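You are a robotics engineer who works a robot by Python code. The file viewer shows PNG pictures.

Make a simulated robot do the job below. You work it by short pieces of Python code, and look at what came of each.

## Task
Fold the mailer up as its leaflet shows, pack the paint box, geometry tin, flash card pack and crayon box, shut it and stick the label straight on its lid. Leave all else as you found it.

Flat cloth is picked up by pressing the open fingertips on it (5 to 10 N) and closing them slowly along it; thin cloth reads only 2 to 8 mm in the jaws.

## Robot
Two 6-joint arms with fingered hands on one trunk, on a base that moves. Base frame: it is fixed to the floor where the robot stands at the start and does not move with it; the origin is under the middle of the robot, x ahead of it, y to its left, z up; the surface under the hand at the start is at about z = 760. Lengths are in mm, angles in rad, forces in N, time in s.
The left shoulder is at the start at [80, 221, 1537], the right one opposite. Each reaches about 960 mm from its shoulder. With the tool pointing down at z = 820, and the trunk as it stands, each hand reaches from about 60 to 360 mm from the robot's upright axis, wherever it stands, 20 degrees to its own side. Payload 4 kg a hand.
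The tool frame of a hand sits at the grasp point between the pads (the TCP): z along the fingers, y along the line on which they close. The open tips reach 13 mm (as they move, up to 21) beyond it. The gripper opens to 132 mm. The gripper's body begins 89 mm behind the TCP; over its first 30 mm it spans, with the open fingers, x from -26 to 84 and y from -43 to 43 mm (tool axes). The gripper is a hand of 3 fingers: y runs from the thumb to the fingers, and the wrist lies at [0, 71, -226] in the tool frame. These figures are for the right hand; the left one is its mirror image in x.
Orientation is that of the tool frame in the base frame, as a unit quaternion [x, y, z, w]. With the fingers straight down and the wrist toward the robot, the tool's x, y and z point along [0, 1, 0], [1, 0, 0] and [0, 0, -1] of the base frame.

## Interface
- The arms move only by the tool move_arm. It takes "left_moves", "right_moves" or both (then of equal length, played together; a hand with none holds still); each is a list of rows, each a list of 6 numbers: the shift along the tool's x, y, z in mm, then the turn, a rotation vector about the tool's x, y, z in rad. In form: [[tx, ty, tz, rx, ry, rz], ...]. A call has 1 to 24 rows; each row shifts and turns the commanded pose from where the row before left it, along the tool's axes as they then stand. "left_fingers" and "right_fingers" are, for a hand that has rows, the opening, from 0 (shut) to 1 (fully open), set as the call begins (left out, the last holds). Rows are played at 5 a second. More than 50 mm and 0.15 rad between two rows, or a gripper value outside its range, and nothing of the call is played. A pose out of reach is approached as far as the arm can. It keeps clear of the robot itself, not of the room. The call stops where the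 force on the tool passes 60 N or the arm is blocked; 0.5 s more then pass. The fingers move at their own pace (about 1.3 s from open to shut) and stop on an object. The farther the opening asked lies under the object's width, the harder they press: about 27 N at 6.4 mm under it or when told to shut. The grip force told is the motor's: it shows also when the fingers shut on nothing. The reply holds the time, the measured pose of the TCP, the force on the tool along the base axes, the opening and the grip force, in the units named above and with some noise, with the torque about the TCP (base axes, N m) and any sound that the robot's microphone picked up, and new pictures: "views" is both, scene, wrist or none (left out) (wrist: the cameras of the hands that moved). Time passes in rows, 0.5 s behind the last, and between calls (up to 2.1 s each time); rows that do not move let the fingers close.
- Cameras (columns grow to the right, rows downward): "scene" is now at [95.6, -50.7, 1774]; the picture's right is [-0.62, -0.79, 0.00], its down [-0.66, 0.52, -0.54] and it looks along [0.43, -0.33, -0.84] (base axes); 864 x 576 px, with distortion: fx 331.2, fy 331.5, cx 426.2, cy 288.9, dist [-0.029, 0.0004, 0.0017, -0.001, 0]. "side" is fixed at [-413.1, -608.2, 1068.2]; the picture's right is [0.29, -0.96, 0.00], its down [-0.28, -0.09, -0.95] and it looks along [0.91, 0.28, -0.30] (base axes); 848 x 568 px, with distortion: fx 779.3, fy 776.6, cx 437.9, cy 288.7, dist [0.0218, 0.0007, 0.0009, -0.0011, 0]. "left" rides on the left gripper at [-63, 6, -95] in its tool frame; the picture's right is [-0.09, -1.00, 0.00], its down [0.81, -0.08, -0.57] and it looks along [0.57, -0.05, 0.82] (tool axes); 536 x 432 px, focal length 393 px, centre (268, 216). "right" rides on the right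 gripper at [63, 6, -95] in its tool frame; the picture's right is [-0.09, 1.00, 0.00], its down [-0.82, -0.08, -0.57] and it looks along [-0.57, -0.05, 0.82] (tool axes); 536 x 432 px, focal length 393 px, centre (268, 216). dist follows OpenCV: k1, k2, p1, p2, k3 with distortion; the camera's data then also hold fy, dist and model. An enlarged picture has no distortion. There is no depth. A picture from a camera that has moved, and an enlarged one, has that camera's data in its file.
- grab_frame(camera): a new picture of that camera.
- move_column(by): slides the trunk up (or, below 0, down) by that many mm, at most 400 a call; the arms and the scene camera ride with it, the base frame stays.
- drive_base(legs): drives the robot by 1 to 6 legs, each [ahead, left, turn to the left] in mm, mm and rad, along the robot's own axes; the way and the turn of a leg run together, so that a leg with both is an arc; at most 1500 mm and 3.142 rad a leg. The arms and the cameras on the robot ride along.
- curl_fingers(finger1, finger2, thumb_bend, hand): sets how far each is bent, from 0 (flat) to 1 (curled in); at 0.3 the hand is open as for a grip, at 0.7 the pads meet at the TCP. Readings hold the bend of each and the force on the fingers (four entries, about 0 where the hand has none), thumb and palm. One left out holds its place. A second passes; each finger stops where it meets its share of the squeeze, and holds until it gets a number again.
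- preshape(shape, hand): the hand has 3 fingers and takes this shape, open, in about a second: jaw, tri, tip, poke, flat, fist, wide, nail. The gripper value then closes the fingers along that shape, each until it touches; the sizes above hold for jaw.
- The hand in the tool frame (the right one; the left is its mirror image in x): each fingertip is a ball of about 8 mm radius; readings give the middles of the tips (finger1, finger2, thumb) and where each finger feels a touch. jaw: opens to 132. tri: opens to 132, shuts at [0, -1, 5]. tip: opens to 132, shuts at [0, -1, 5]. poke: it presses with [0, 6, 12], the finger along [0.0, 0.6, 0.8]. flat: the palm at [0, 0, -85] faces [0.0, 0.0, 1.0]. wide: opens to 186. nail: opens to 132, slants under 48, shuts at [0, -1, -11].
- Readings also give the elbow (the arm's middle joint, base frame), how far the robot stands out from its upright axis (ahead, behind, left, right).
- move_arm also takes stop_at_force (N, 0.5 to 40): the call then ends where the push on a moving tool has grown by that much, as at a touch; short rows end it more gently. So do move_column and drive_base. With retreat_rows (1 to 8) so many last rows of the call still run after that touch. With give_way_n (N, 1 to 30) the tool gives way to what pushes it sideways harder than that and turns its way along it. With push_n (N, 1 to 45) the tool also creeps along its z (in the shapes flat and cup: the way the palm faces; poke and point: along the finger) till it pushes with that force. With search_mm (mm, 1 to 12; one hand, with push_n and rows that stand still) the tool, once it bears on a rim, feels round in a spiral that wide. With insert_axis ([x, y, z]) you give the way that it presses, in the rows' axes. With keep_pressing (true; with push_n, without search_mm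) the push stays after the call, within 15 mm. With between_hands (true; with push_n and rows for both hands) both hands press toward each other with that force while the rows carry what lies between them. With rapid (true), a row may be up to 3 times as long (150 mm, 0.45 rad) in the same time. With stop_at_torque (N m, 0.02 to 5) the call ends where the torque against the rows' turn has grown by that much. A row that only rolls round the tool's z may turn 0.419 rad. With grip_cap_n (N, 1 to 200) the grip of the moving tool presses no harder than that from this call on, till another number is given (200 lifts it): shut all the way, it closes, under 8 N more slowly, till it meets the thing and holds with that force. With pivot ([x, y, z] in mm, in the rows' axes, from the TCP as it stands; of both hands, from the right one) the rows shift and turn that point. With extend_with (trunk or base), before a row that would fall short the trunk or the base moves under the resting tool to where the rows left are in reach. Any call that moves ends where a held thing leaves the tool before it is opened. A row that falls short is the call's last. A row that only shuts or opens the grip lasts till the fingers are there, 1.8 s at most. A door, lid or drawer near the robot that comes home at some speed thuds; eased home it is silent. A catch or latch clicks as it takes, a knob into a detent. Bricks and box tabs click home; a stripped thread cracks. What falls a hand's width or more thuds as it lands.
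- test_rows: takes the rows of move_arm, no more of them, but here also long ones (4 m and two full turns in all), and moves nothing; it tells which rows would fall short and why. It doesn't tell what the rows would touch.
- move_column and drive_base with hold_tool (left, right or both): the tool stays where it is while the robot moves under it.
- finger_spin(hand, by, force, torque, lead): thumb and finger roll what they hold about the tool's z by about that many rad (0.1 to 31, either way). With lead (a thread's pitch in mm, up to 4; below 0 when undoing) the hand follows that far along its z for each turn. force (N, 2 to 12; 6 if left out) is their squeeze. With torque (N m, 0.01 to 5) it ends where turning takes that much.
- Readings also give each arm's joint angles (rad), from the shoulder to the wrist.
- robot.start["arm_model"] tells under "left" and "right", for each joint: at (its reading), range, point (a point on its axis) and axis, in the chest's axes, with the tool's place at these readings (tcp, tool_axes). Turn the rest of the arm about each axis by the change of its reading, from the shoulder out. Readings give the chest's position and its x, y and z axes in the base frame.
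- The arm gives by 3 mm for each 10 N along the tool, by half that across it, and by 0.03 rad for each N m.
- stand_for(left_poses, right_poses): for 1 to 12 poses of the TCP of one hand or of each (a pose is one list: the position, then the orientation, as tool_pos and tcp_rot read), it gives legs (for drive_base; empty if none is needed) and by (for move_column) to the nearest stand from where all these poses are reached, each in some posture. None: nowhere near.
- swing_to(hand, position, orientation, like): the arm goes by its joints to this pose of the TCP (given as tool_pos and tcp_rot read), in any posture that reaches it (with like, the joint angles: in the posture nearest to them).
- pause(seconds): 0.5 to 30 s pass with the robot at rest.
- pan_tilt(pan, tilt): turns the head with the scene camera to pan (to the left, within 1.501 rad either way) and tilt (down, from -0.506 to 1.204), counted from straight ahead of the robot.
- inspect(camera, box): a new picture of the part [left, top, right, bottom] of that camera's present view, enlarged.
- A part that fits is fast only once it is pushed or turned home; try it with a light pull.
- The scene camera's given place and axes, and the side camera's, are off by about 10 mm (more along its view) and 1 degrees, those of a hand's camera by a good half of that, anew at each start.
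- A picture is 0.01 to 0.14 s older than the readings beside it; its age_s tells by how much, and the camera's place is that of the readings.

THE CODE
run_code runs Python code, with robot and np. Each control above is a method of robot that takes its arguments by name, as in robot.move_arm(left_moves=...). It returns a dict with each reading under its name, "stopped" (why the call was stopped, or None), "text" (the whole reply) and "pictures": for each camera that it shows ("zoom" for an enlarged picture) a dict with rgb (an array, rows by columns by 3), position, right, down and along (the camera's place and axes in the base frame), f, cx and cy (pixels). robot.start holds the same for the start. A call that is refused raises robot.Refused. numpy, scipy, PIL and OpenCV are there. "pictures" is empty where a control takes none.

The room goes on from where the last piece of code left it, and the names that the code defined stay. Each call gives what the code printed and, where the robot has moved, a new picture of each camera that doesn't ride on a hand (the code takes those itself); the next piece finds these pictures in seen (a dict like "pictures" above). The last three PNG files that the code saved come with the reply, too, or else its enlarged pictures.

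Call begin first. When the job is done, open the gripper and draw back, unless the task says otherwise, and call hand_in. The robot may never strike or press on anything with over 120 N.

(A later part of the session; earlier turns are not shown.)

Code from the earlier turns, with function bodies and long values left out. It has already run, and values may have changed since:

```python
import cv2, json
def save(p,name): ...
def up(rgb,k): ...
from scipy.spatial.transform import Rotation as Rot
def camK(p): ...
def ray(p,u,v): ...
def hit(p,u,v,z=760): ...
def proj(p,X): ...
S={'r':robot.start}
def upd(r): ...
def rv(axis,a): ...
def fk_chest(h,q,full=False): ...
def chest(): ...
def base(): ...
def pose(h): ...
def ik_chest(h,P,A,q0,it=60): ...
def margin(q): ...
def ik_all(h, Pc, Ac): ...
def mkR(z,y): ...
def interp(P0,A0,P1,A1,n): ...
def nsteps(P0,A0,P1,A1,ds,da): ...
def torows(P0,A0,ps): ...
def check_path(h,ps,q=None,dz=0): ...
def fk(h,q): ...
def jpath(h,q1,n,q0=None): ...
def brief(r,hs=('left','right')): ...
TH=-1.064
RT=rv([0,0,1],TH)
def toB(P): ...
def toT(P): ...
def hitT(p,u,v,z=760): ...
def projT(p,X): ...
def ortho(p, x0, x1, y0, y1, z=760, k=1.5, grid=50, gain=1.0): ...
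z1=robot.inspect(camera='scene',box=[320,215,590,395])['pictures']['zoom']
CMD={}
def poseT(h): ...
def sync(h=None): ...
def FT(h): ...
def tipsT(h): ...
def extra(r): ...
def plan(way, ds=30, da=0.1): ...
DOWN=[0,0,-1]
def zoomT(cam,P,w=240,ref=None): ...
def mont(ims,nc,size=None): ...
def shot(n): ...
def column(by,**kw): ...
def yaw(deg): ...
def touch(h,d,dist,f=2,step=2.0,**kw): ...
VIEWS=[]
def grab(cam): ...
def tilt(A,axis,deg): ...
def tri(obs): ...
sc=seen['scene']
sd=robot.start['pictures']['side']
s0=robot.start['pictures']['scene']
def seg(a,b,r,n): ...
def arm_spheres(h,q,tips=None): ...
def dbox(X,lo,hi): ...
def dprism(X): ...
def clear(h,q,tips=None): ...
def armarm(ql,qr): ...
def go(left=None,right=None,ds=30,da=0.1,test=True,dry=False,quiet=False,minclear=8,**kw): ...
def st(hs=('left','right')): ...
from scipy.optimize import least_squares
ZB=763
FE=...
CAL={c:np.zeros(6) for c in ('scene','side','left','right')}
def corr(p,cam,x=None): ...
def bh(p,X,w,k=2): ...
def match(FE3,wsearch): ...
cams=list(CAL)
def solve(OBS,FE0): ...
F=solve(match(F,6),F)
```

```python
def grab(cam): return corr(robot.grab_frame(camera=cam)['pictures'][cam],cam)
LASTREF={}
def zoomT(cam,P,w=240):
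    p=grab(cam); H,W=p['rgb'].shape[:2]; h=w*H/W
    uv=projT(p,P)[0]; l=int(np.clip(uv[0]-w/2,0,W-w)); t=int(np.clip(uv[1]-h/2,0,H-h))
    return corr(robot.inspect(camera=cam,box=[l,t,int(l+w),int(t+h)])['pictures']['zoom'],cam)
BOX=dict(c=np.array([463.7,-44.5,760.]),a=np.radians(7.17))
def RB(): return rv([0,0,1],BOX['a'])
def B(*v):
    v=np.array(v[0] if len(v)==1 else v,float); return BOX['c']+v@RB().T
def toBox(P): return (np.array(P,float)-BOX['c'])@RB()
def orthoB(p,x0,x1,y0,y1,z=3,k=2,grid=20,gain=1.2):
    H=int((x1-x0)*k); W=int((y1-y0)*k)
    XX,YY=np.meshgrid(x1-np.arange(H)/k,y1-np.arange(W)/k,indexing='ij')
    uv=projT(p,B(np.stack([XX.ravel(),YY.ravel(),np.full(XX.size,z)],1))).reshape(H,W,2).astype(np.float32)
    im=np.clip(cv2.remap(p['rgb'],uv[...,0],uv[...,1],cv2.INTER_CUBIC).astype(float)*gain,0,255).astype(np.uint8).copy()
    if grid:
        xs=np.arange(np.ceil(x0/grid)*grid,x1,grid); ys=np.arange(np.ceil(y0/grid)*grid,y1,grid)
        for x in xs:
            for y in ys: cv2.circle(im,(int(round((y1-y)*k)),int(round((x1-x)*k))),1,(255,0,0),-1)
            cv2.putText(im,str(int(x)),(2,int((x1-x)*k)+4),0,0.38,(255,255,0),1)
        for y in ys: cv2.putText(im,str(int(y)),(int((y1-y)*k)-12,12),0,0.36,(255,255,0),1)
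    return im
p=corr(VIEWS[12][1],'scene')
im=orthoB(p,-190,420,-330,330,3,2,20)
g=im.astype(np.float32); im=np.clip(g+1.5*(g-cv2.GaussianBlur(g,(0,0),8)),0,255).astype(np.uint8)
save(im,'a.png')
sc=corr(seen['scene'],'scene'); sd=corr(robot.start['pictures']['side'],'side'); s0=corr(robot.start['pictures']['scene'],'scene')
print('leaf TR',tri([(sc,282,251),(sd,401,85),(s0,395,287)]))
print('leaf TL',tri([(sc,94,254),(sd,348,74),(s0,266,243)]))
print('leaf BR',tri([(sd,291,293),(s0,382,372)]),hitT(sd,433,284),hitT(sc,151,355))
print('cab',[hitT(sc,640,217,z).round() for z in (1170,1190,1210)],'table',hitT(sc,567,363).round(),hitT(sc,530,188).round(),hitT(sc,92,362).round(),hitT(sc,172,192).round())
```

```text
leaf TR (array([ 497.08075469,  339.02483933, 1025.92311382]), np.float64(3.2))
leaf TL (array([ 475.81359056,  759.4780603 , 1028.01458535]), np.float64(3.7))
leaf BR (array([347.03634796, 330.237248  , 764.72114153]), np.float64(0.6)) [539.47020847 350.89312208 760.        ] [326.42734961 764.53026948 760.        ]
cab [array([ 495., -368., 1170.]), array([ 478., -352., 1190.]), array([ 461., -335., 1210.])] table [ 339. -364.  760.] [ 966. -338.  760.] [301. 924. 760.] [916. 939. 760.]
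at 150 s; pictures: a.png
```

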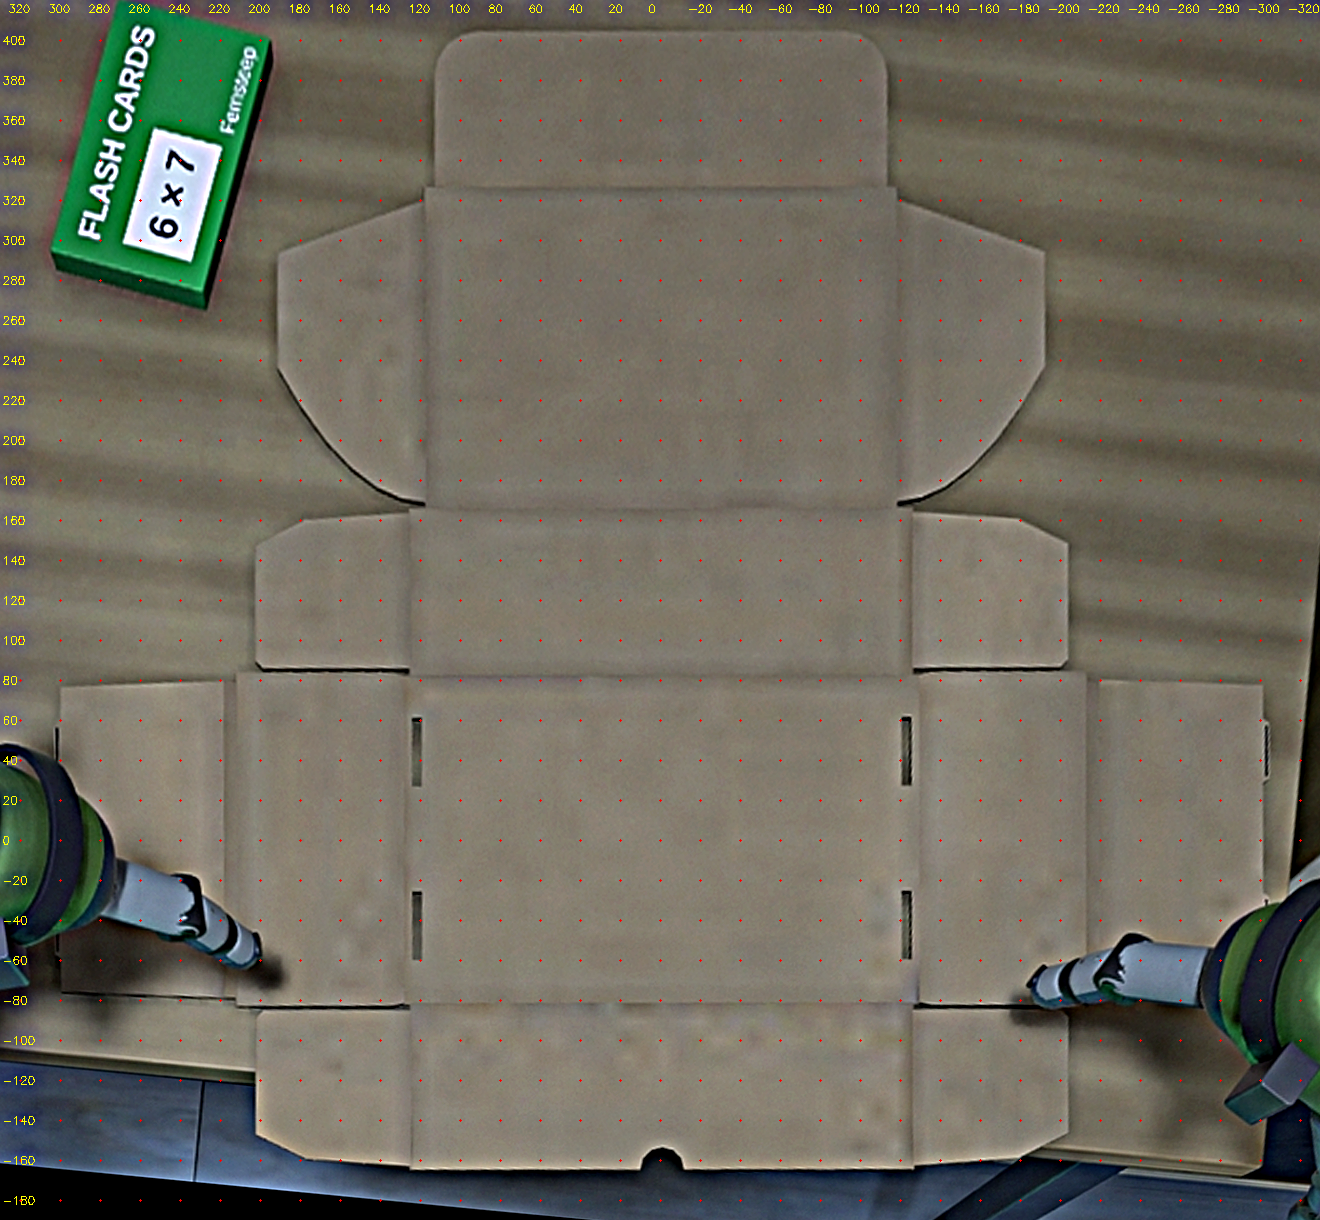

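```python
BOX['c']=B(0.7,-0.7,0)
def dprism(X):
    V=np.array([[335,760],[490,1032],[545,760.]]); Q=X[:,[0,2]]; ds=[]; ins=np.ones(len(X),bool)
    for i in range(3):
        a,b=V[i],V[(i+1)%3]; e=b-a; t=np.clip((Q-a)@e/(e@e),0,1); ds.append(np.linalg.norm(Q-a-t[:,None]*e,axis=1)); ins&=(e[0]*(Q-a)[:,1]-e[1]*(Q-a)[:,0])<0
    d2=np.where(ins,0,np.min(ds,0)); dy=np.maximum(np.maximum(330-X[:,1],X[:,1]-767),0)
    return np.hypot(d2,dy)
R2=rv([0,0,1],0.030)  # the room is turned this much in my table frame
def clear(h,q,tips=None):
    sp=arm_spheres(h,q,tips); X=sp[:,:3]; r=sp[:,3]; big=r>11; Xr=X@R2
    return dict(leaf=(dprism(X)-r).min(),cab=(dbox(Xr,[470,-1500,0],[1100,-374,1180])-r).min(),wall=min((952-Xr[:,0]-r).min(),(918-Xr[:,1]-r).min()),table=(dbox(Xr,[328,-374,730],[950,920,760])-r)[big].min())
def drive(legs,**kw):
    r=upd(robot.drive_base(legs=legs,**kw)); extra(r); sync(); b=base(); print('base',toT([b[0],b[1],0])[:2].round(1),round(b[2]-TH,3)); return r
def yawB(deg): return yaw(deg+np.degrees(BOX['a']))
def tiltB(A,axis,deg): return rv(RB()@np.array(axis,float),np.radians(deg))@A
go(left=[([400,170,900],yaw(110))],right=[([420,-200,900],yaw(-110))],left_fingers=0.03,right_fingers=0.75)
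drive([[-140,-35,0]]); column(-70)
AL=tiltB(yawB(90),[0,1,0],-60)
go(right=[(B(25,-25,60),yawB(-90))],left=[(B(-200,50,60),AL)],dry=True)
go(left=[(B(-200,50,60),AL),(B(-200,50,-30),AL),(B(-162,50,-30),AL),(B(-70,50,60),AL)],dry=True,ds=45)
```

```text
t=151 | l P=[397.5, 170.9, 901.3] d=[-2.5, 0.9, 1.3] F=[-0.1, -0.3, -0.8] op=98.2 ff=[0.0, 0.0, 0.0] m=0.32 | r P=[419.8, -200.4, 898.4] d=[-0.2, -0.4, -1.6] F=[0.5, 0.5, -0.4] op=98.1 ff=[0.1, 0.0, 0.0] m=0.27
base [-137.5  -37.3] -0.003
left min margin 0.31 at row 4/11 [-0.26 -0.41  0.    2.25  0.48 -1.19  1.94] end [-0.94 -0.48  0.    2.   -0.67 -0.45  2.67]
left clearance {'leaf': 194, 'cab': 384, 'wall': 552, 'table': 160}
right min margin 0.27 at row 1/11 [ 0.1  -0.08  0.    2.03  0.69 -1.73  1.97] end [-0.21  0.56  0.    1.13  0.7  -1.61  1.71]
right clearance {'leaf': 330, 'cab': 116, 'wall': 374, 'table': 142}
arm-arm 120
every row is in reach
left min margin -0.22 at row 13/17 [-0.94 -0.41  0.    1.68 -1.19 -0.29  3.22] end [-0.53 -0.25  0.    1.83  0.25 -0.42  1.65]
left clearance {'leaf': 194, 'cab': 344, 'wall': 543, 'table': 78}
arm-arm 109
left hand would fall short: row 13 (row 13: joint 6 at its end (1 is at the shoulder); short by 22.0 mm and 0.0 rad; another posture of the arm reaches the last pose; with extend_with the robot looks for a place from which the rows are in reach)
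at 156 s; pictures: scene, side
```

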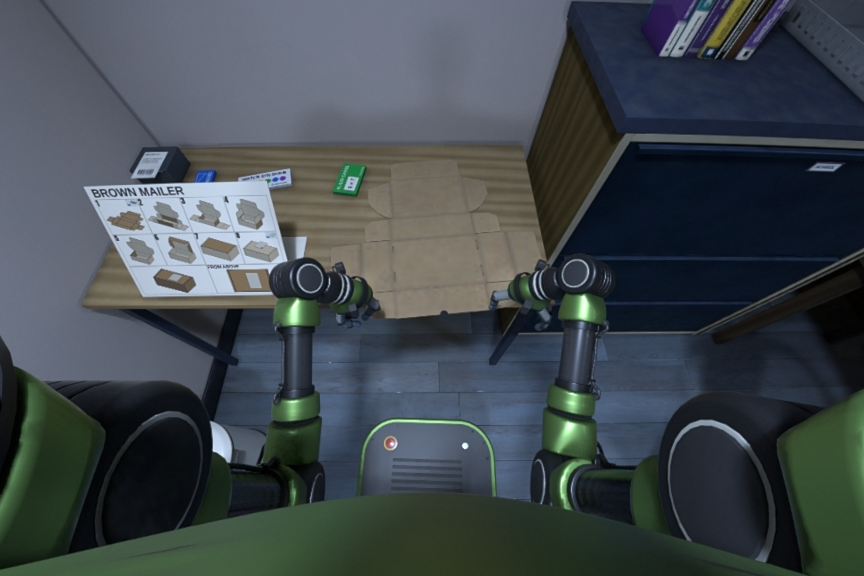

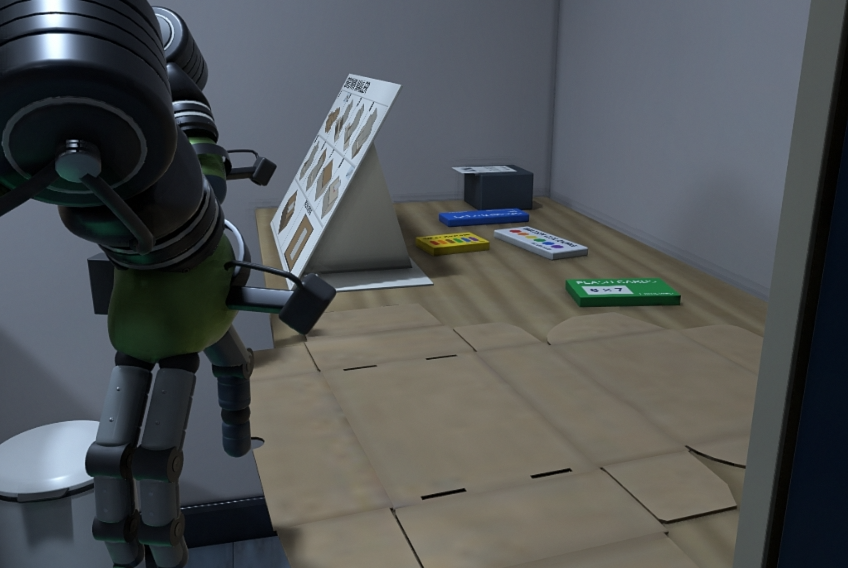

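```python
T2=1.5
def pushP(h,A,hinge,d,n,r,gap=0,tips=None):
    # TCP (table frame) so that the leading fingertip touches the panel (box frame: hinge point, direction d, normal n toward the hand)
    tips=np.array(S['r'][h+'_fingertips']) if tips is None else tips
    off=tips@A.T@RB(); d=np.array(d,float); n=np.array(n,float); e=np.cross(d,n)
    s=off@n; w=np.exp(-(s-s.min())/3); w/=w.sum()
    return B(np.array(hinge,float)+d*(r-w@(off@d))+n*(8+T2+gap-s.min())-e*(w@(off@e)))
def frontdn(th):
    t=np.radians(th); return [-np.cos(t),0,np.sin(t)],[-np.sin(t),0,-np.cos(t)]
def press(h,f=12,dist=25):
    touch(h,DOWN,dist,2,1.5,quiet=True)
    for k in range(6):
        upd(robot.pause(seconds=0.6)); e=f-FT(h)[2]
        if abs(e)<2.5: break
        go(**{h:[CMD[h][0]-[0,0,np.clip(e*0.3,-3,3)]]},quiet=True,test=False)
    st([h])
AL=tiltB(tiltB(yawB(90),[0,1,0],-62),[0,0,1],-22)
go(right=[(B(25,-25,32),yawB(-90))],left=[(B(-205,60,60),AL)])
press('right',12)
P0=pushP('left',AL,[-82.5,55,T2],*frontdn(0),68,gap=14); print(toBox(P0))
go(left=[P0+RB()@[-35,0,0],P0]+[pushP('left',AL,[-82.5,55,T2],*frontdn(t),68) for t in (0,30,60,90,120)],dry=True,ds=45)
go(left=[P0+RB()@[-35,0,0],P0],ds=15)
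save(zoomT('side',B(-100,0,20),500),'a.png')
```

```text
t=159 | l P=[254.9, -11.9, 820.0] d=[1.4, -0.8, 0.0] F=[-0.5, -0.1, 1.0] op=4.1 ff=[0.0, 0.1, 0.1] m=0.53 | r P=[492.5, -67.1, 792.5] d=[0.1, -0.3, 0.5] F=[0.2, -0.3, -0.6] op=98.9 ff=[0.0, 0.0, 0.0] m=0.45
  !! time_s: 162.6 []
t=166 | r P=[493.4, -67.2, 775.8] d=[0.5, 0.1, 3.9] F=[-2.3, -0.1, 10.1] op=99.8 ff=[2.2, 4.8, 2.9] m=0.50
[-164.31557034   50.01269428  -29.77294218]
left min margin 0.60 at row 1/9 [-0.52 -0.55  0.    1.93  1.15 -0.5   0.61] end [-0.26 -0.24  0.    1.83  1.04 -0.84  0.72]
left clearance {'leaf': 230, 'cab': 343, 'wall': 535, 'table': 93}
arm-arm 63
every row is in reach
t=168 | l P=[297.5, -16.1, 728.4] d=[2.3, -0.1, -1.8] F=[0.2, -0.9, 0.0] op=4.1 ff=[0.2, 0.0, 0.1] m=0.74
at 168 s; pictures: scene, side, a.png
```

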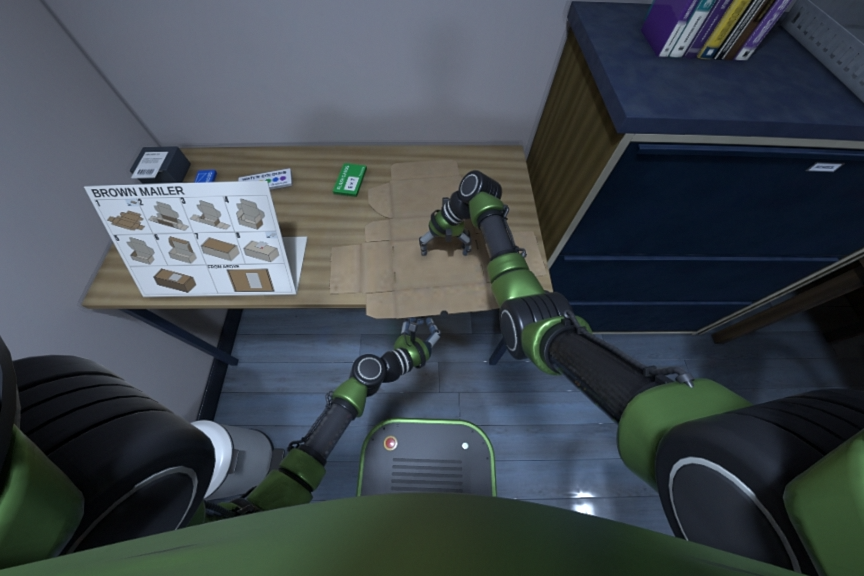

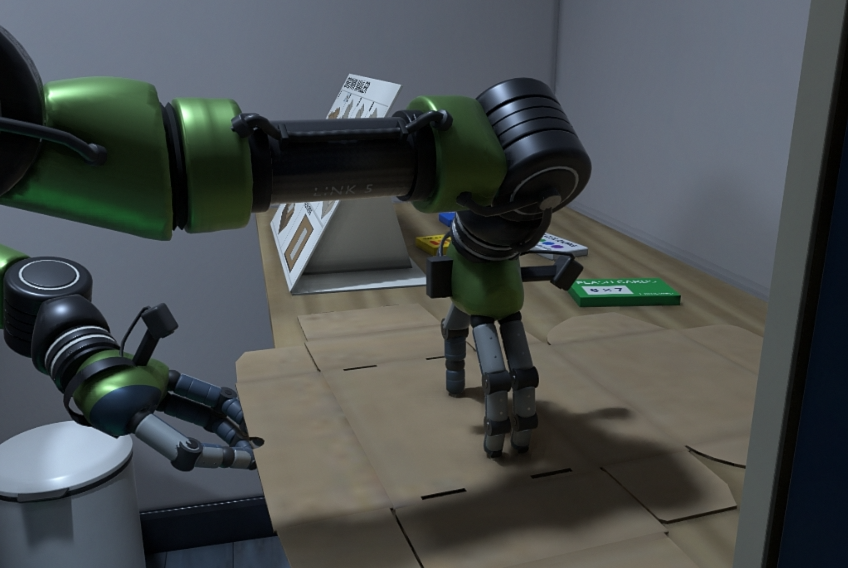

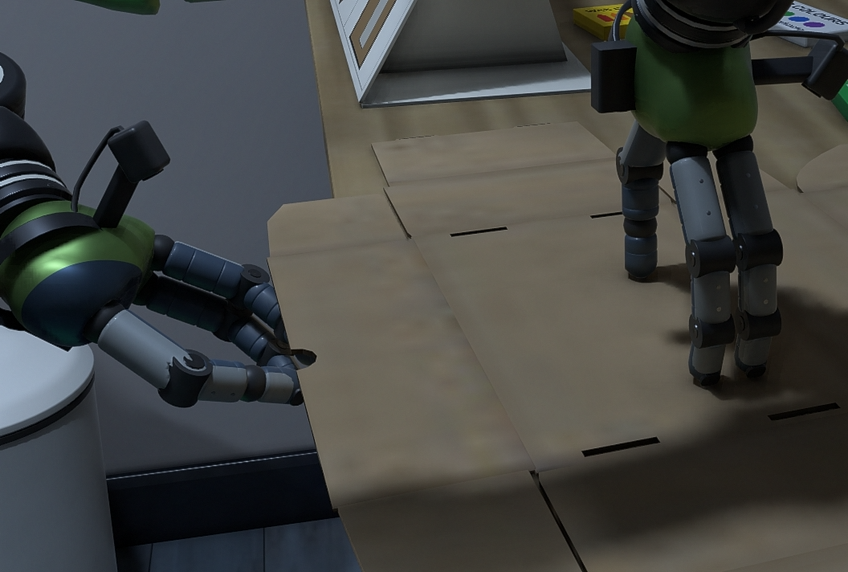

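```python
# wire model of the mailer: name:(parent, hinge point, hinge axis, outline)
def mir(pl,s): return [(x,s*y) for x,y in pl]
PAN={'base':(None,None,None,[(-82.5,-128.5),(82.5,-128.5),(82.5,128.5),(-82.5,128.5)]),
 'F':('base',(-82.5,0),(0,1,0),[(-82.5,-126),(-165,-126),(-165,126),(-82.5,126)]),
 'K':('base',(82.5,0),(0,-1,0),[(82.5,-126),(165.5,-126),(165.5,126),(82.5,126)]),
 'lid':('K',(165.5,0),(0,-1,0),[(165.5,-118),(325.5,-118),(325.5,118),(165.5,118)]),
 'tuck':('lid',(325.5,0),(0,-1,0),[(325.5,-113),(385,-113),(398,-107),(403.5,-93),(403.5,93),(398,107),(385,113),(325.5,113)])}
for n,s in (('L',1),('R',-1)):
    PAN['eF'+n]=('F',(0,s*126),(s,0,0),mir([(-85.5,126),(-85.5,203),(-147,203),(-160,179),(-163,126)],s))
    PAN['eK'+n]=('K',(0,s*126),(s,0,0),mir([(85.5,126),(85.5,203),(147,203),(160,179),(163,126)],s))
    PAN['S'+n]=('base',(0,s*128.5),(s,0,0),mir([(-83,128.5),(-83,212.5),(83,212.5),(83,128.5)],s))
    PAN['T'+n]=('S'+n,(0,s*212.5),(s,0,0),mir([(-79,212.5),(-79,219),(79,219),(79,212.5)],s))
    PAN['I'+n]=('T'+n,(0,s*219),(s,0,0),mir([(-79,219),(-77,300.5),(77,300.5),(79,219)],s))
    PAN['D'+n]=('lid',(0,s*118),(s,0,0),mir([(167.5,118),(170,133),(180,149),(200,168),(236,191.5),(293,191.5),(319,118)],s))
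ANG={k:0. for k in PAN}
def ptf(n,ang):
    par,hp,ax,_=PAN[n]
    if par is None: return np.eye(3),np.zeros(3)
    R0,t0=ptf(par,ang); R=rv(ax,np.radians(ang[n])); hp=np.array([hp[0],hp[1],T2]); return R0@R,t0+R0@(hp-R@hp)
def ppt(n,xy,ang=None,off=0):
    R,t=ptf(n,ANG if ang is None else ang); xy=np.atleast_2d(np.array(xy,float)); o=np.c_[xy,np.full(len(xy),T2+off)]@R.T+t
    return o if len(o)>1 else o[0]
def draw(p,ang=None,names=None,gain=1.25):
    a=dict(ANG); a.update(ang or {}); im=np.clip(p['rgb']*gain,0,255).astype(np.uint8).copy()
    for n in names or PAN:
        V=ppt(n,PAN[n][3],a); V=np.vstack([V,V[:1]])
        for i in range(len(V)-1):
            m=max(2,int(np.linalg.norm(V[i+1]-V[i])/7))
            for u in projT(p,B(np.linspace(V[i],V[i+1],m))):
                if abs(u).max()<5000: cv2.circle(im,(int(round(u[0])),int(round(u[1]))),1,(0,255,255),-1)
    return im
def fitang(n,xy,p,uv,lo=-30,hi=200):
    best=[]
    for t in np.arange(lo,hi,0.5):
        a=dict(ANG); a[n]=t; best.append((np.linalg.norm(projT(p,B(ppt(n,xy,a)))[0]-uv),t))
    e,t=min(best); return t,round(e,1)
def fp(h,t=0.8):
    upd(robot.pause(seconds=t)); ff=S['r'][h+'_finger forces']; return 'F=%s ff=%s'%((FT(h)@RB()).round(1).tolist(),[ff[0],ff[1],ff[4]])
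last=-10
for t in (5,15,30,45,60,75,90):
    go(left=[pushP('left',AL,[-82.5,55,T2],*frontdn(x),68) for x in np.linspace(last,t,4)[1:]],ds=6,quiet=True,test=False); last=t
    print(t,fp('left'))
a=zoomT('side',B(-60,0,20),500)
go(left=[pushP('left',AL,[-82.5,55,T2],*frontdn(x),68) for x in (80,70,60)],ds=6,quiet=True); print(60,fp('left'))
go(left=[CMD['left'][0]+RB()@[-45,0,0]],ds=8,quiet=True); print(fp('left'))
b=zoomT('side',B(-60,0,20),500)
save(mont([draw(a,dict(F=90),['base','F']),draw(b,dict(F=60),['base','F'])],2),'a.png')
```

```text
5 F=[-0.8, 1.0, -2.4] ff=[2.6, 0.0, 0.0]
15 F=[-1.1, 1.4, -3.0] ff=[3.2, 0.0, 0.1]
30 F=[-0.4, -0.7, -3.9] ff=[3.7, 0.0, 0.0]
45 F=[-1.5, 0.1, -4.4] ff=[4.0, 0.0, 0.1]
60 F=[-2.5, 2.0, -3.1] ff=[4.6, 0.0, 0.0]
75 F=[-3.0, 1.7, -2.9] ff=[3.8, 0.0, 0.1]
90 F=[-3.1, 1.3, -1.5] ff=[3.2, 0.1, 0.0]
60 F=[0.3, 0.5, 0.6] ff=[0.0, 0.0, 0.0]
F=[0.1, 0.3, -0.2] ff=[0.0, 0.1, 0.1]
at 189 s; pictures: scene, side, a.png
```

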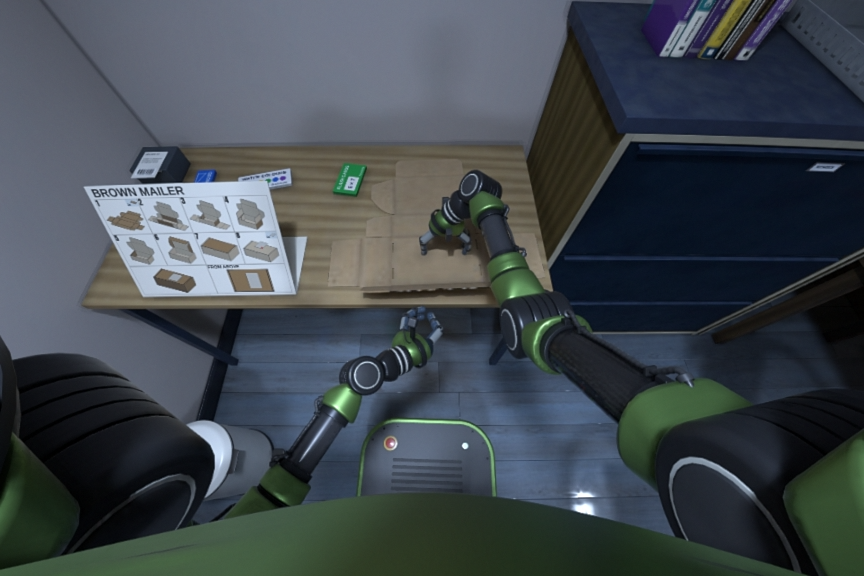

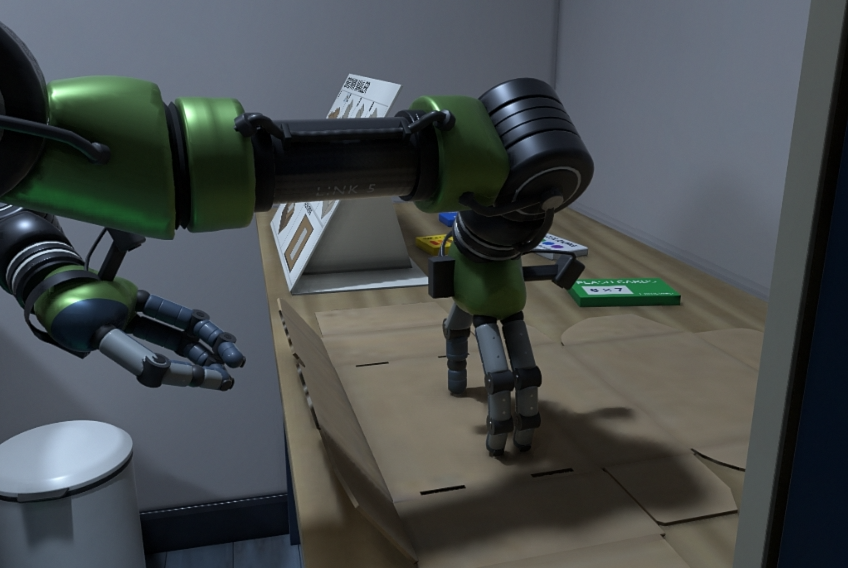

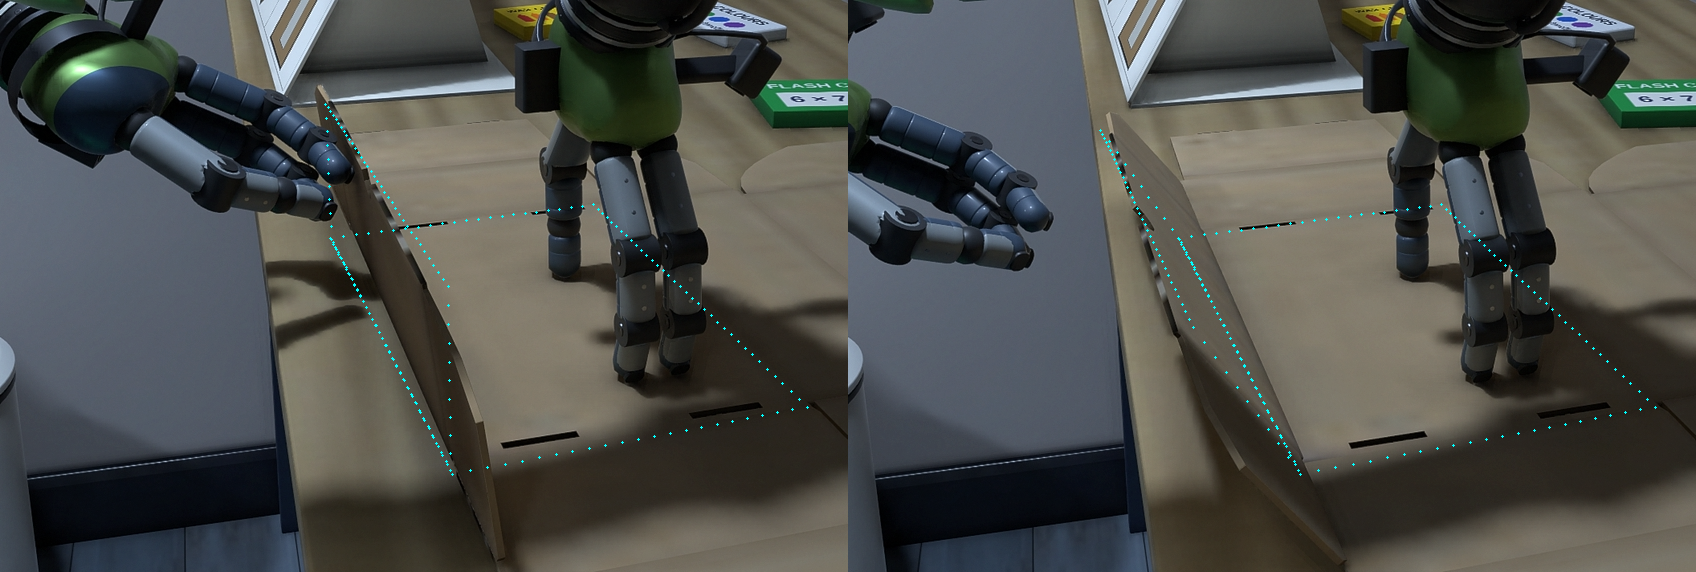

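```python
from scipy.ndimage import map_coordinates
from scipy.optimize import minimize
SLOT=np.array([(x,y,2.0) for y in (-122.3,122.3) for x0 in (-43,43) for x in x0+np.linspace(-16,16,9)])
SLOTN=np.array([(x,y,2.0) for y in (-122.3,122.3) for x in (-67,-64,-22,-19,19,22,64,67)])
def locate(ps,rng=(16,16,7),show=True):
    c0=BOX['c'].copy(); a0=BOX['a']; maps=[]
    for p in ps:
        im=orthoB(p,-140,140,-190,190,2,2,0,1); g=np.log(cv2.cvtColor(im,cv2.COLOR_RGB2GRAY).astype(np.float32)+10)
        b=np.minimum(cv2.morphologyEx(g,cv2.MORPH_BLACKHAT,np.ones((19,19),np.uint8)),0.3)
        f=im.astype(np.float32)+1; brown=((f[...,0]/f[...,2])>1.1).astype(np.float32); near=cv2.blur(brown,(31,31))>0.55
        maps.append(cv2.GaussianBlur(b*near,(0,0),2))
    M=sum(maps)
    def sc(x):
        R=rv([0,0,1],np.radians(x[2])); f=lambda Q:(lambda W:map_coordinates(M,[(140-W[:,0])*2,(190-W[:,1])*2],order=1))(Q@R.T+[x[0],x[1],0])
        return -(f(SLOT).mean()-0.6*f(SLOTN).mean())
    cand=[(sc((x,y,a)),(x,y,a)) for x in np.arange(-rng[0],rng[0]+1,4) for y in np.arange(-rng[1],rng[1]+1,2) for a in np.arange(-rng[2],rng[2]+.1,1.5)]
    cand.sort(); o=min((minimize(sc,c[1],method='Nelder-Mead',options=dict(initial_simplex=np.array(c[1])+np.vstack([np.zeros(3),np.eye(3)]))) for c in cand[:5]),key=lambda o:o.fun)
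    BOX['c']=B(o.x[0],o.x[1],0); BOX['a']=a0+np.radians(o.x[2])
    if show: print('box moved',o.x.round(1),'score %.3f'%-o.fun,'now',BOX['c'][:2].round(1),round(np.degrees(BOX['a']),1))
def look(w1=260,w2=600,P=(0,0,20)):
    return zoomT('scene',B(P),w1),zoomT('side',B(P),w2)
a,b=look(); locate([a,b])
press2=lambda h,f:[go(**{h:[CMD[h][0]-[0,0,np.clip((f-FT(h)[2])*0.33,-4,4)]]},quiet=True,test=False) and upd(robot.pause(seconds=0.6)) for k in range(2)]
upd(robot.pause(seconds=0.6)); press2('right',22); st(['right']); print(toBox(tipsT('right')).round())
AL=tiltB(tiltB(yawB(90),[0,1,0],-50),[0,0,1],-15)
arc=lambda ts:[pushP('left',AL,[-82.5,-5,T2],*frontdn(x),60) for x in ts]
go(left=[(arc([45])[0]+RB()@[-15,0,0],AL)],ds=15,quiet=True)
for ts in ((50,60,70,80,90),(97,105),(112,118)):
    go(left=arc(ts),ds=6,quiet=True); print(ts[-1],fp('left'))
b1=zoomT('side',B(-40,0,20),500)
go(left=arc((105,90,75)),ds=8,quiet=True); go(left=[CMD['left'][0]+RB()@[-40,0,0]],ds=10,quiet=True); print(fp('left'))
a,b=look(w2=500,P=(-40,0,20)); locate([a,b])
save(mont([draw(b1,dict(F=118),['base','F']),draw(b,dict(F=90),['base','F'])],2),'a.png')
```

```text
box moved [ 9.   3.1 -2.8] score 0.442 now [473.  -40.9] 4.4
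t=192 | r P=[495.5, -65.2, 775.6] d=[2.6, 2.1, 9.7] F=[-1.8, 0.3, 21.4] op=97.2 ff=[4.1, 8.5, 8.4] m=0.50
[[ 35. -82.  10.]
 [ 12. -83.  11.]
 [ 18.  32.  11.]]
90 F=[-3.1, -2.4, -0.8] ff=[3.6, 0.0, 0.0]
105 F=[-2.9, -1.7, -0.9] ff=[3.5, 0.0, 0.1]
118 F=[-3.3, 0.5, -0.1] ff=[3.1, 0.0, 0.1]
F=[0.7, 0.2, 0.0] ff=[0.0, 0.0, 0.0]
box moved [ 0.7 -0.1 -0.1] score 0.391 now [473.7 -40.9] 4.2
at 206 s; pictures: scene, side, a.png
```

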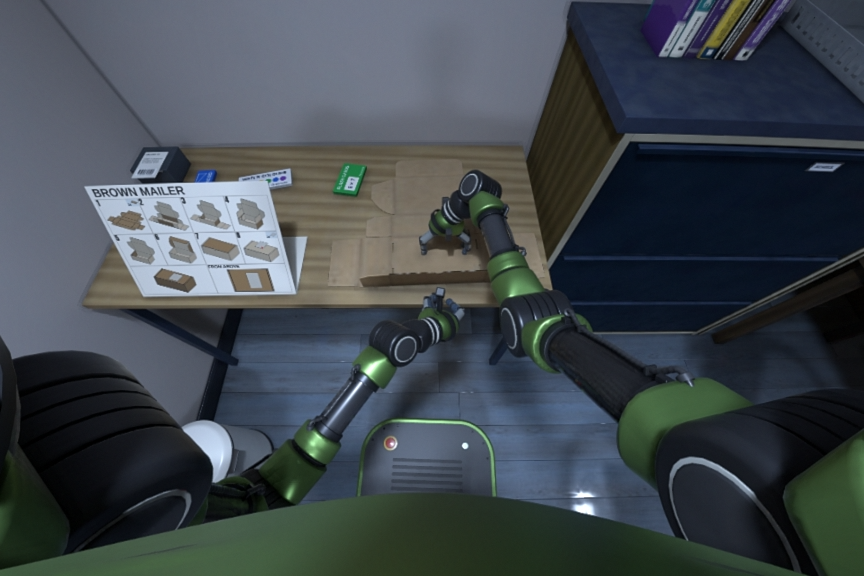

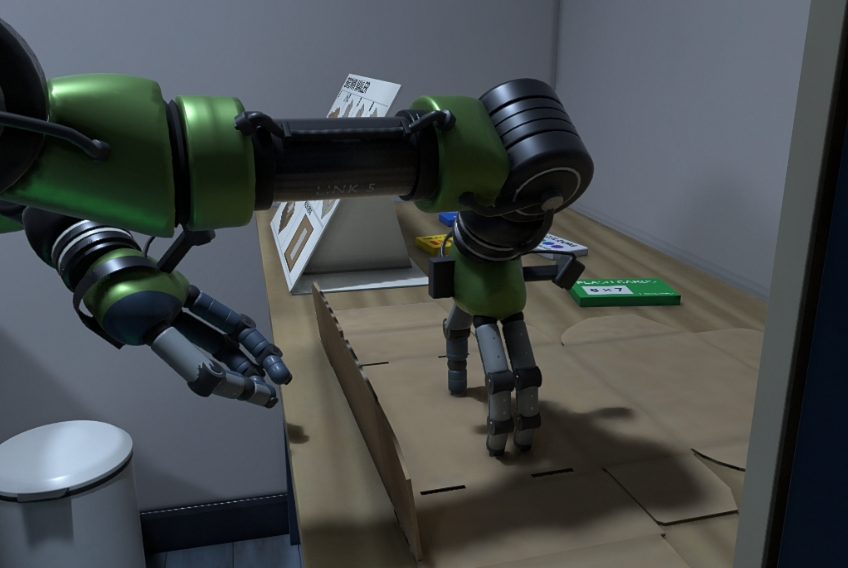

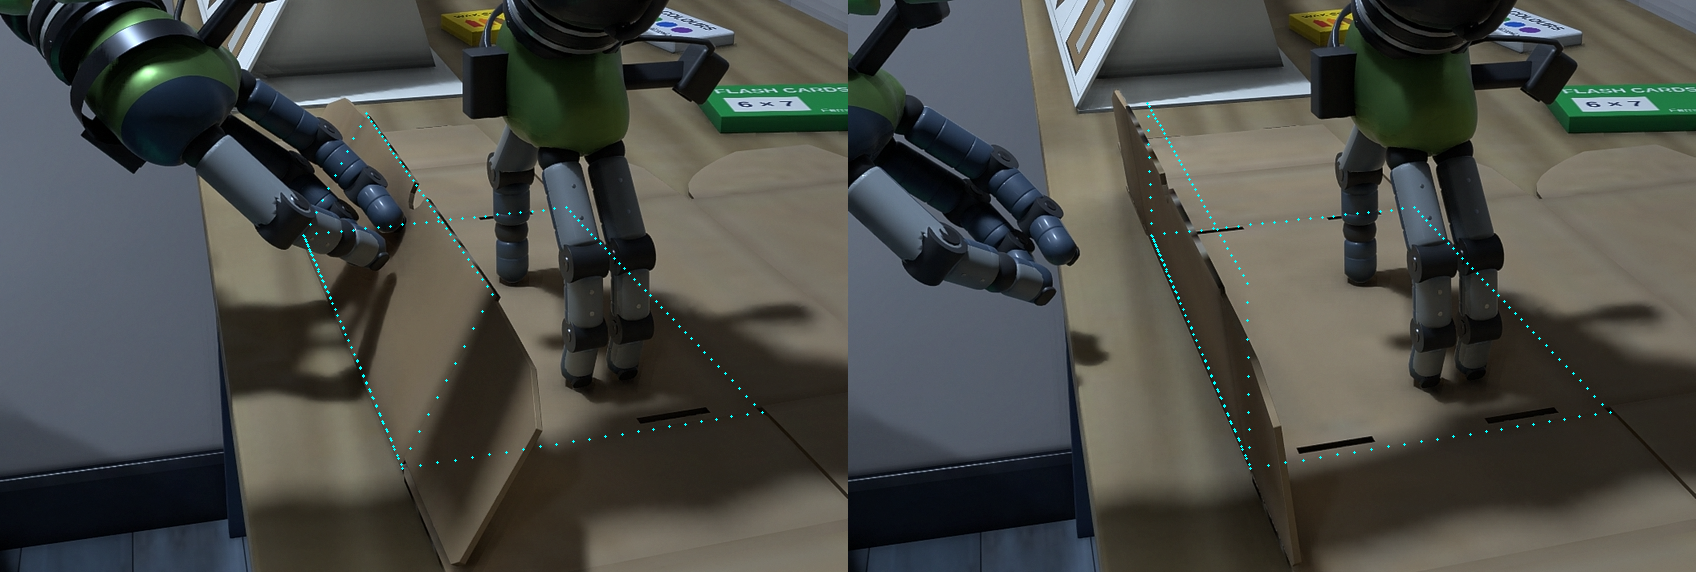

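```python
go(left=arc((78,90,100,110,118,123,126)),ds=7,quiet=True); print(fp('left'))
go(left=arc((110,95,80)),ds=8,quiet=True); go(left=[CMD['left'][0]+RB()@[-40,0,0]],ds=10,quiet=True)
b=zoomT('side',B(-40,0,20),500)
go(left=[(B(-170,60,120),AL),(B(-130,120,130),yawB(140))],left_fingers=0.6)
upd(robot.preshape(shape='nail',hand='left'))
ims=[]
for op in (0.36,0.2):
    go(left=[None],left_fingers=op,quiet=True); upd(robot.pause(seconds=1)); print(S['r']['left_fingertips'],S['r']['left_opening'])
    ims.append(zoomT('side',poseT('left')[0]+[0,0,20],142))
save(mont([draw(b,dict(F=90),['base','F'])]+[np.clip(i['rgb']*1.7,0,255).astype(np.uint8) for i in ims],2,(700,469)),'a.png')
```

```text
F=[-3.8, -1.0, 1.2] ff=[3.2, 0.0, 0.1]
t=219 | l P=[337.2, 69.4, 889.9] d=[1.9, 0.2, -0.1] F=[-0.4, -0.0, -0.6] op=79.2 ff=[0.1, 0.0, 0.0] m=0.20
[[-11.9, 32.7, -11.4], [11.4, 31.2, -11.4], [0.7, -32.8, -12.2]] 47.7
[[-11.9, 21.1, -11.9], [12.3, 20.6, -10.8], [0.1, -21.5, -11.6]] 26.0
at 226 s; pictures: scene, side, a.png
```

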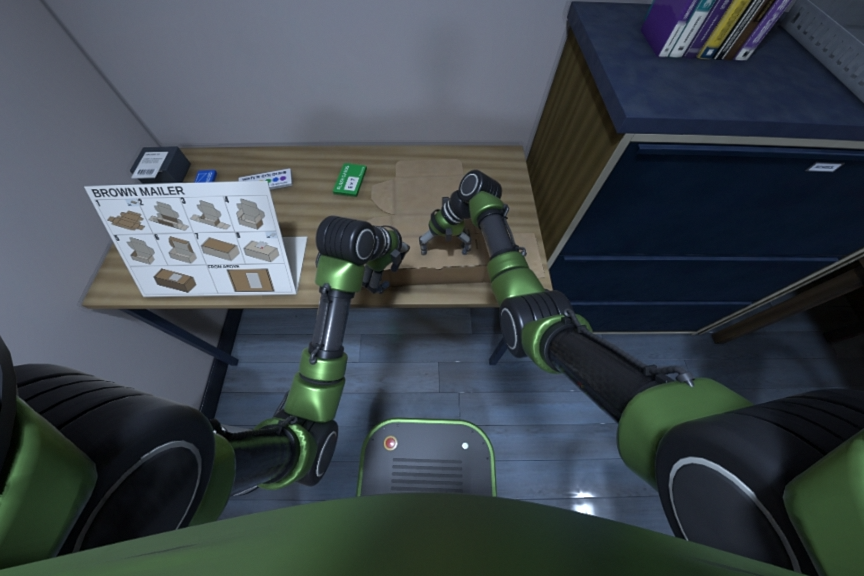

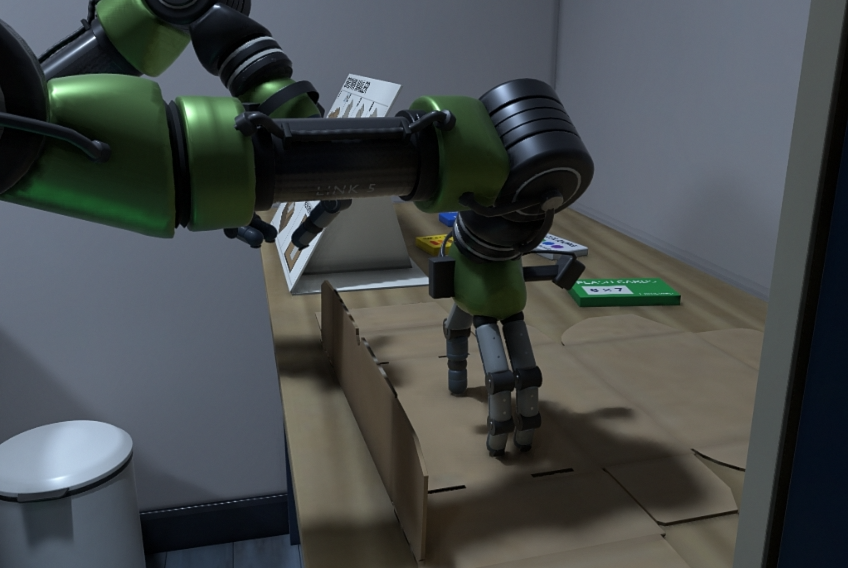

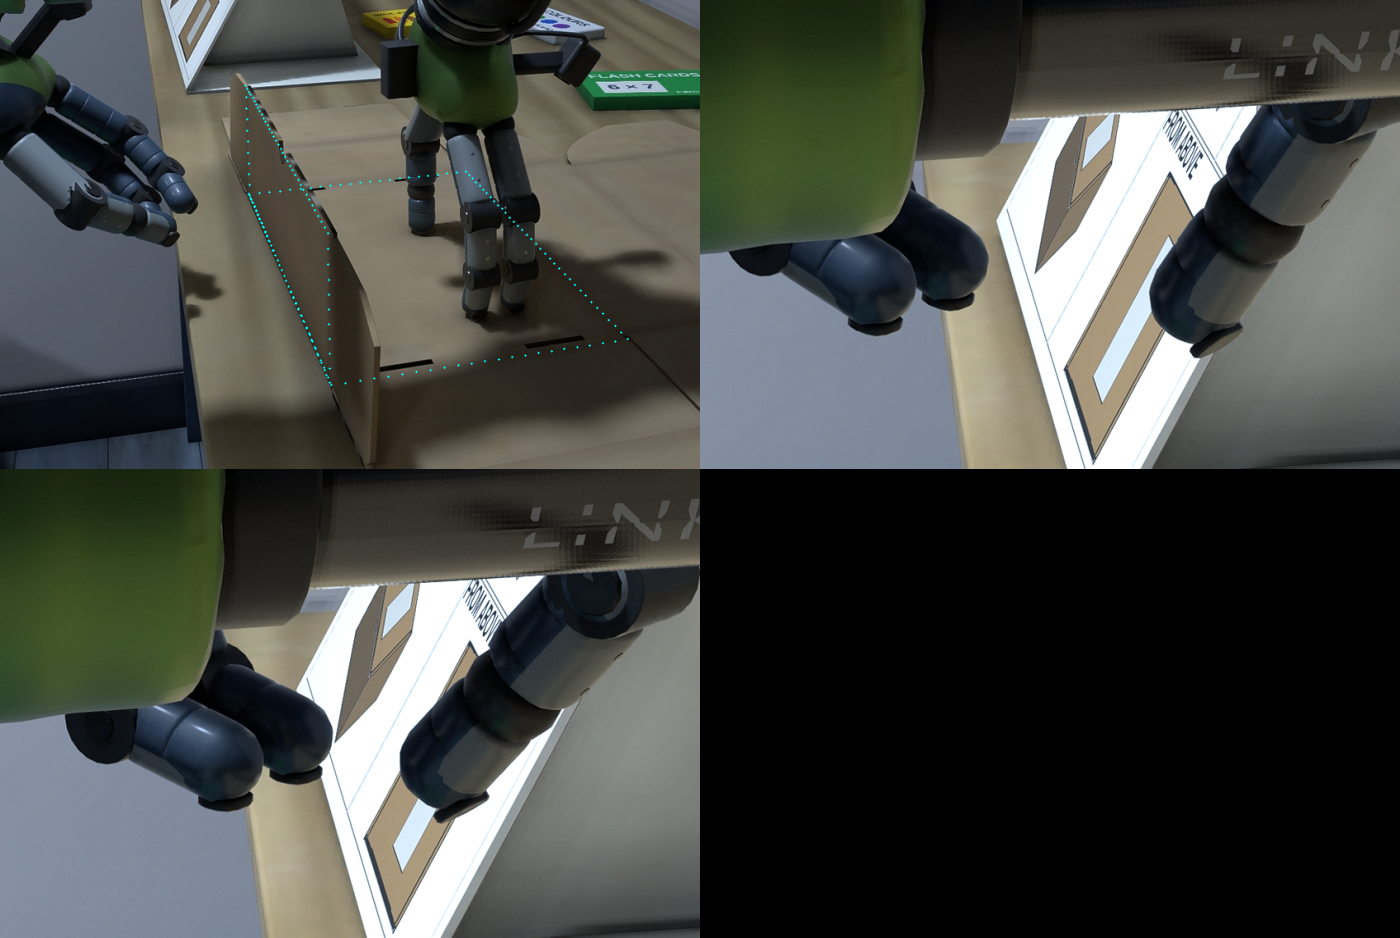

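```python
ANG['F']=90
upd(robot.preshape(shape='jaw',hand='left'))
go(left=[([350,200,900],yaw(135))],left_fingers=0.5)
upd(robot.pause(seconds=0.6)); press2('right',10); st(['right'])
def slide(h,c1,a1,ds=5):
    P,A=CMD[h]; R=rv([0,0,1],np.radians(a1)-BOX['a']); c1=np.array([c1[0],c1[1],760.])
    go(**{h:[(c1+R@(P-BOX['c']),R@A)]},ds=ds,da=0.03); BOX['c']=c1; BOX['a']=np.radians(a1)
slide('right',(428,-18),1.7)
a,b=look(); locate([a,b],(24,24,7))
save(draw(a),'a.png')
```

```text
t=228 | l P=[352.0, 199.7, 899.0] d=[2.0, -0.3, -1.0] F=[-0.2, -0.5, 0.4] op=52.3 ff=[0.0, 0.0, 0.0] m=0.33
t=231 | r P=[495.9, -65.1, 775.6] d=[3.0, 2.2, 4.8] F=[0.3, 0.2, 10.4] op=97.8 ff=[1.8, 4.9, 4.0] m=0.50
t=234 | r P=[449.0, -44.9, 775.8] d=[3.1, 0.3, 5.0] F=[5.3, -2.2, 10.4] op=98.4 ff=[2.3, 3.5, 4.7] m=0.49
box moved [-29.2 -24.5  -0.8] score 0.143 now [399.5 -43.4] 0.9
at 234 s; pictures: scene, side, a.png
```

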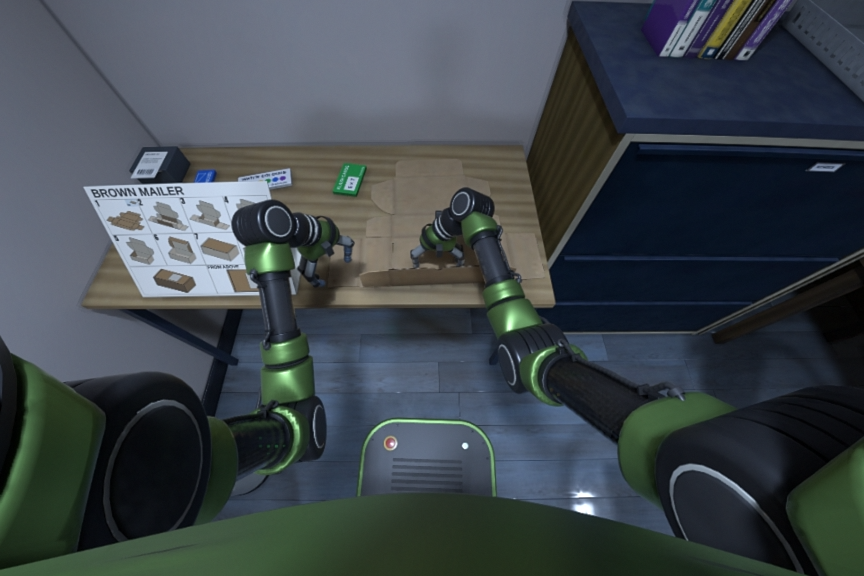

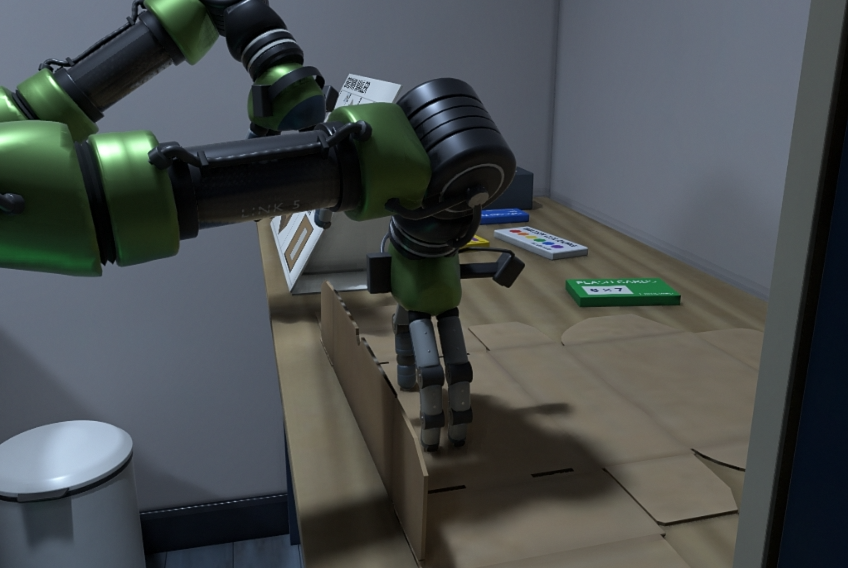

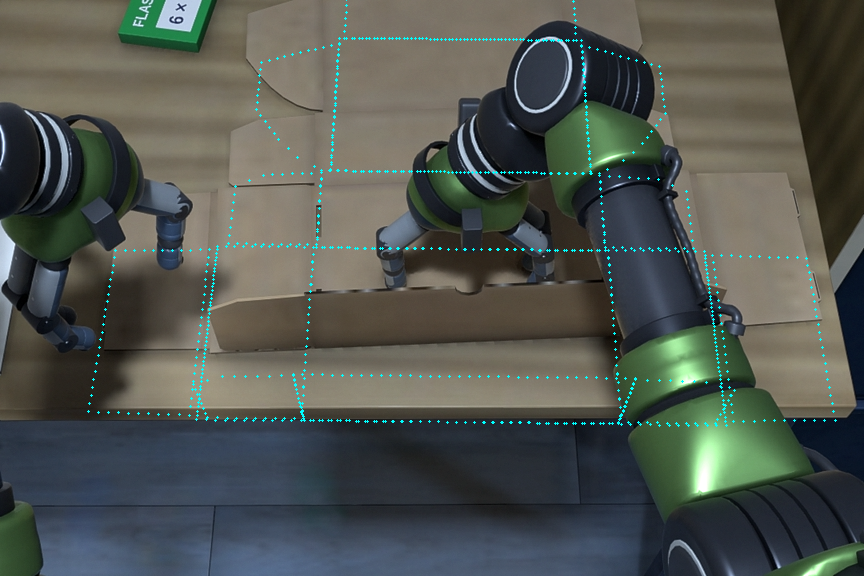

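```python
BOX['c']=np.array([473.7,-40.9,760.]); BOX['a']=np.radians(4.2)
sync('right'); P,A=CMD['right']
go(right=[P+[0,0,14]],ds=6,quiet=True); sync('right'); P,A=CMD['right']; print(P)
A=yaw(-90+1.7+6)
go(right=[([P[0],-41,785],A)],ds=6,quiet=True)
go(right=[[350-82.5+1.5+17,-41,785]],ds=8)
go(right=[[330,-41,785],[340,-41,880],([400,-220,900],yaw(-115))],ds=20)
BOX['c']=np.array([350,-43,760.]); BOX['a']=np.radians(1.7)
a,b=look(); locate([a,b],(24,24,7))
save(draw(a),'a.png')
```

```text
[445.96006726 -44.90376835 783.8       ]
t=240 | r P=[287.3, -40.2, 784.6] d=[1.3, 0.8, -0.4] F=[0.2, 0.2, -0.4] op=99.2 ff=[0.0, 0.3, 0.1] m=0.42
t=244 | r P=[399.6, -220.5, 899.1] d=[-0.4, -0.5, -0.9] F=[-0.8, 0.6, 0.6] op=99.2 ff=[0.0, 0.1, 0.0] m=0.24
box moved [4.2 0.2 0.6] score 0.454 now [354.2 -42.7] 2.3
at 245 s; pictures: scene, side, a.png
```

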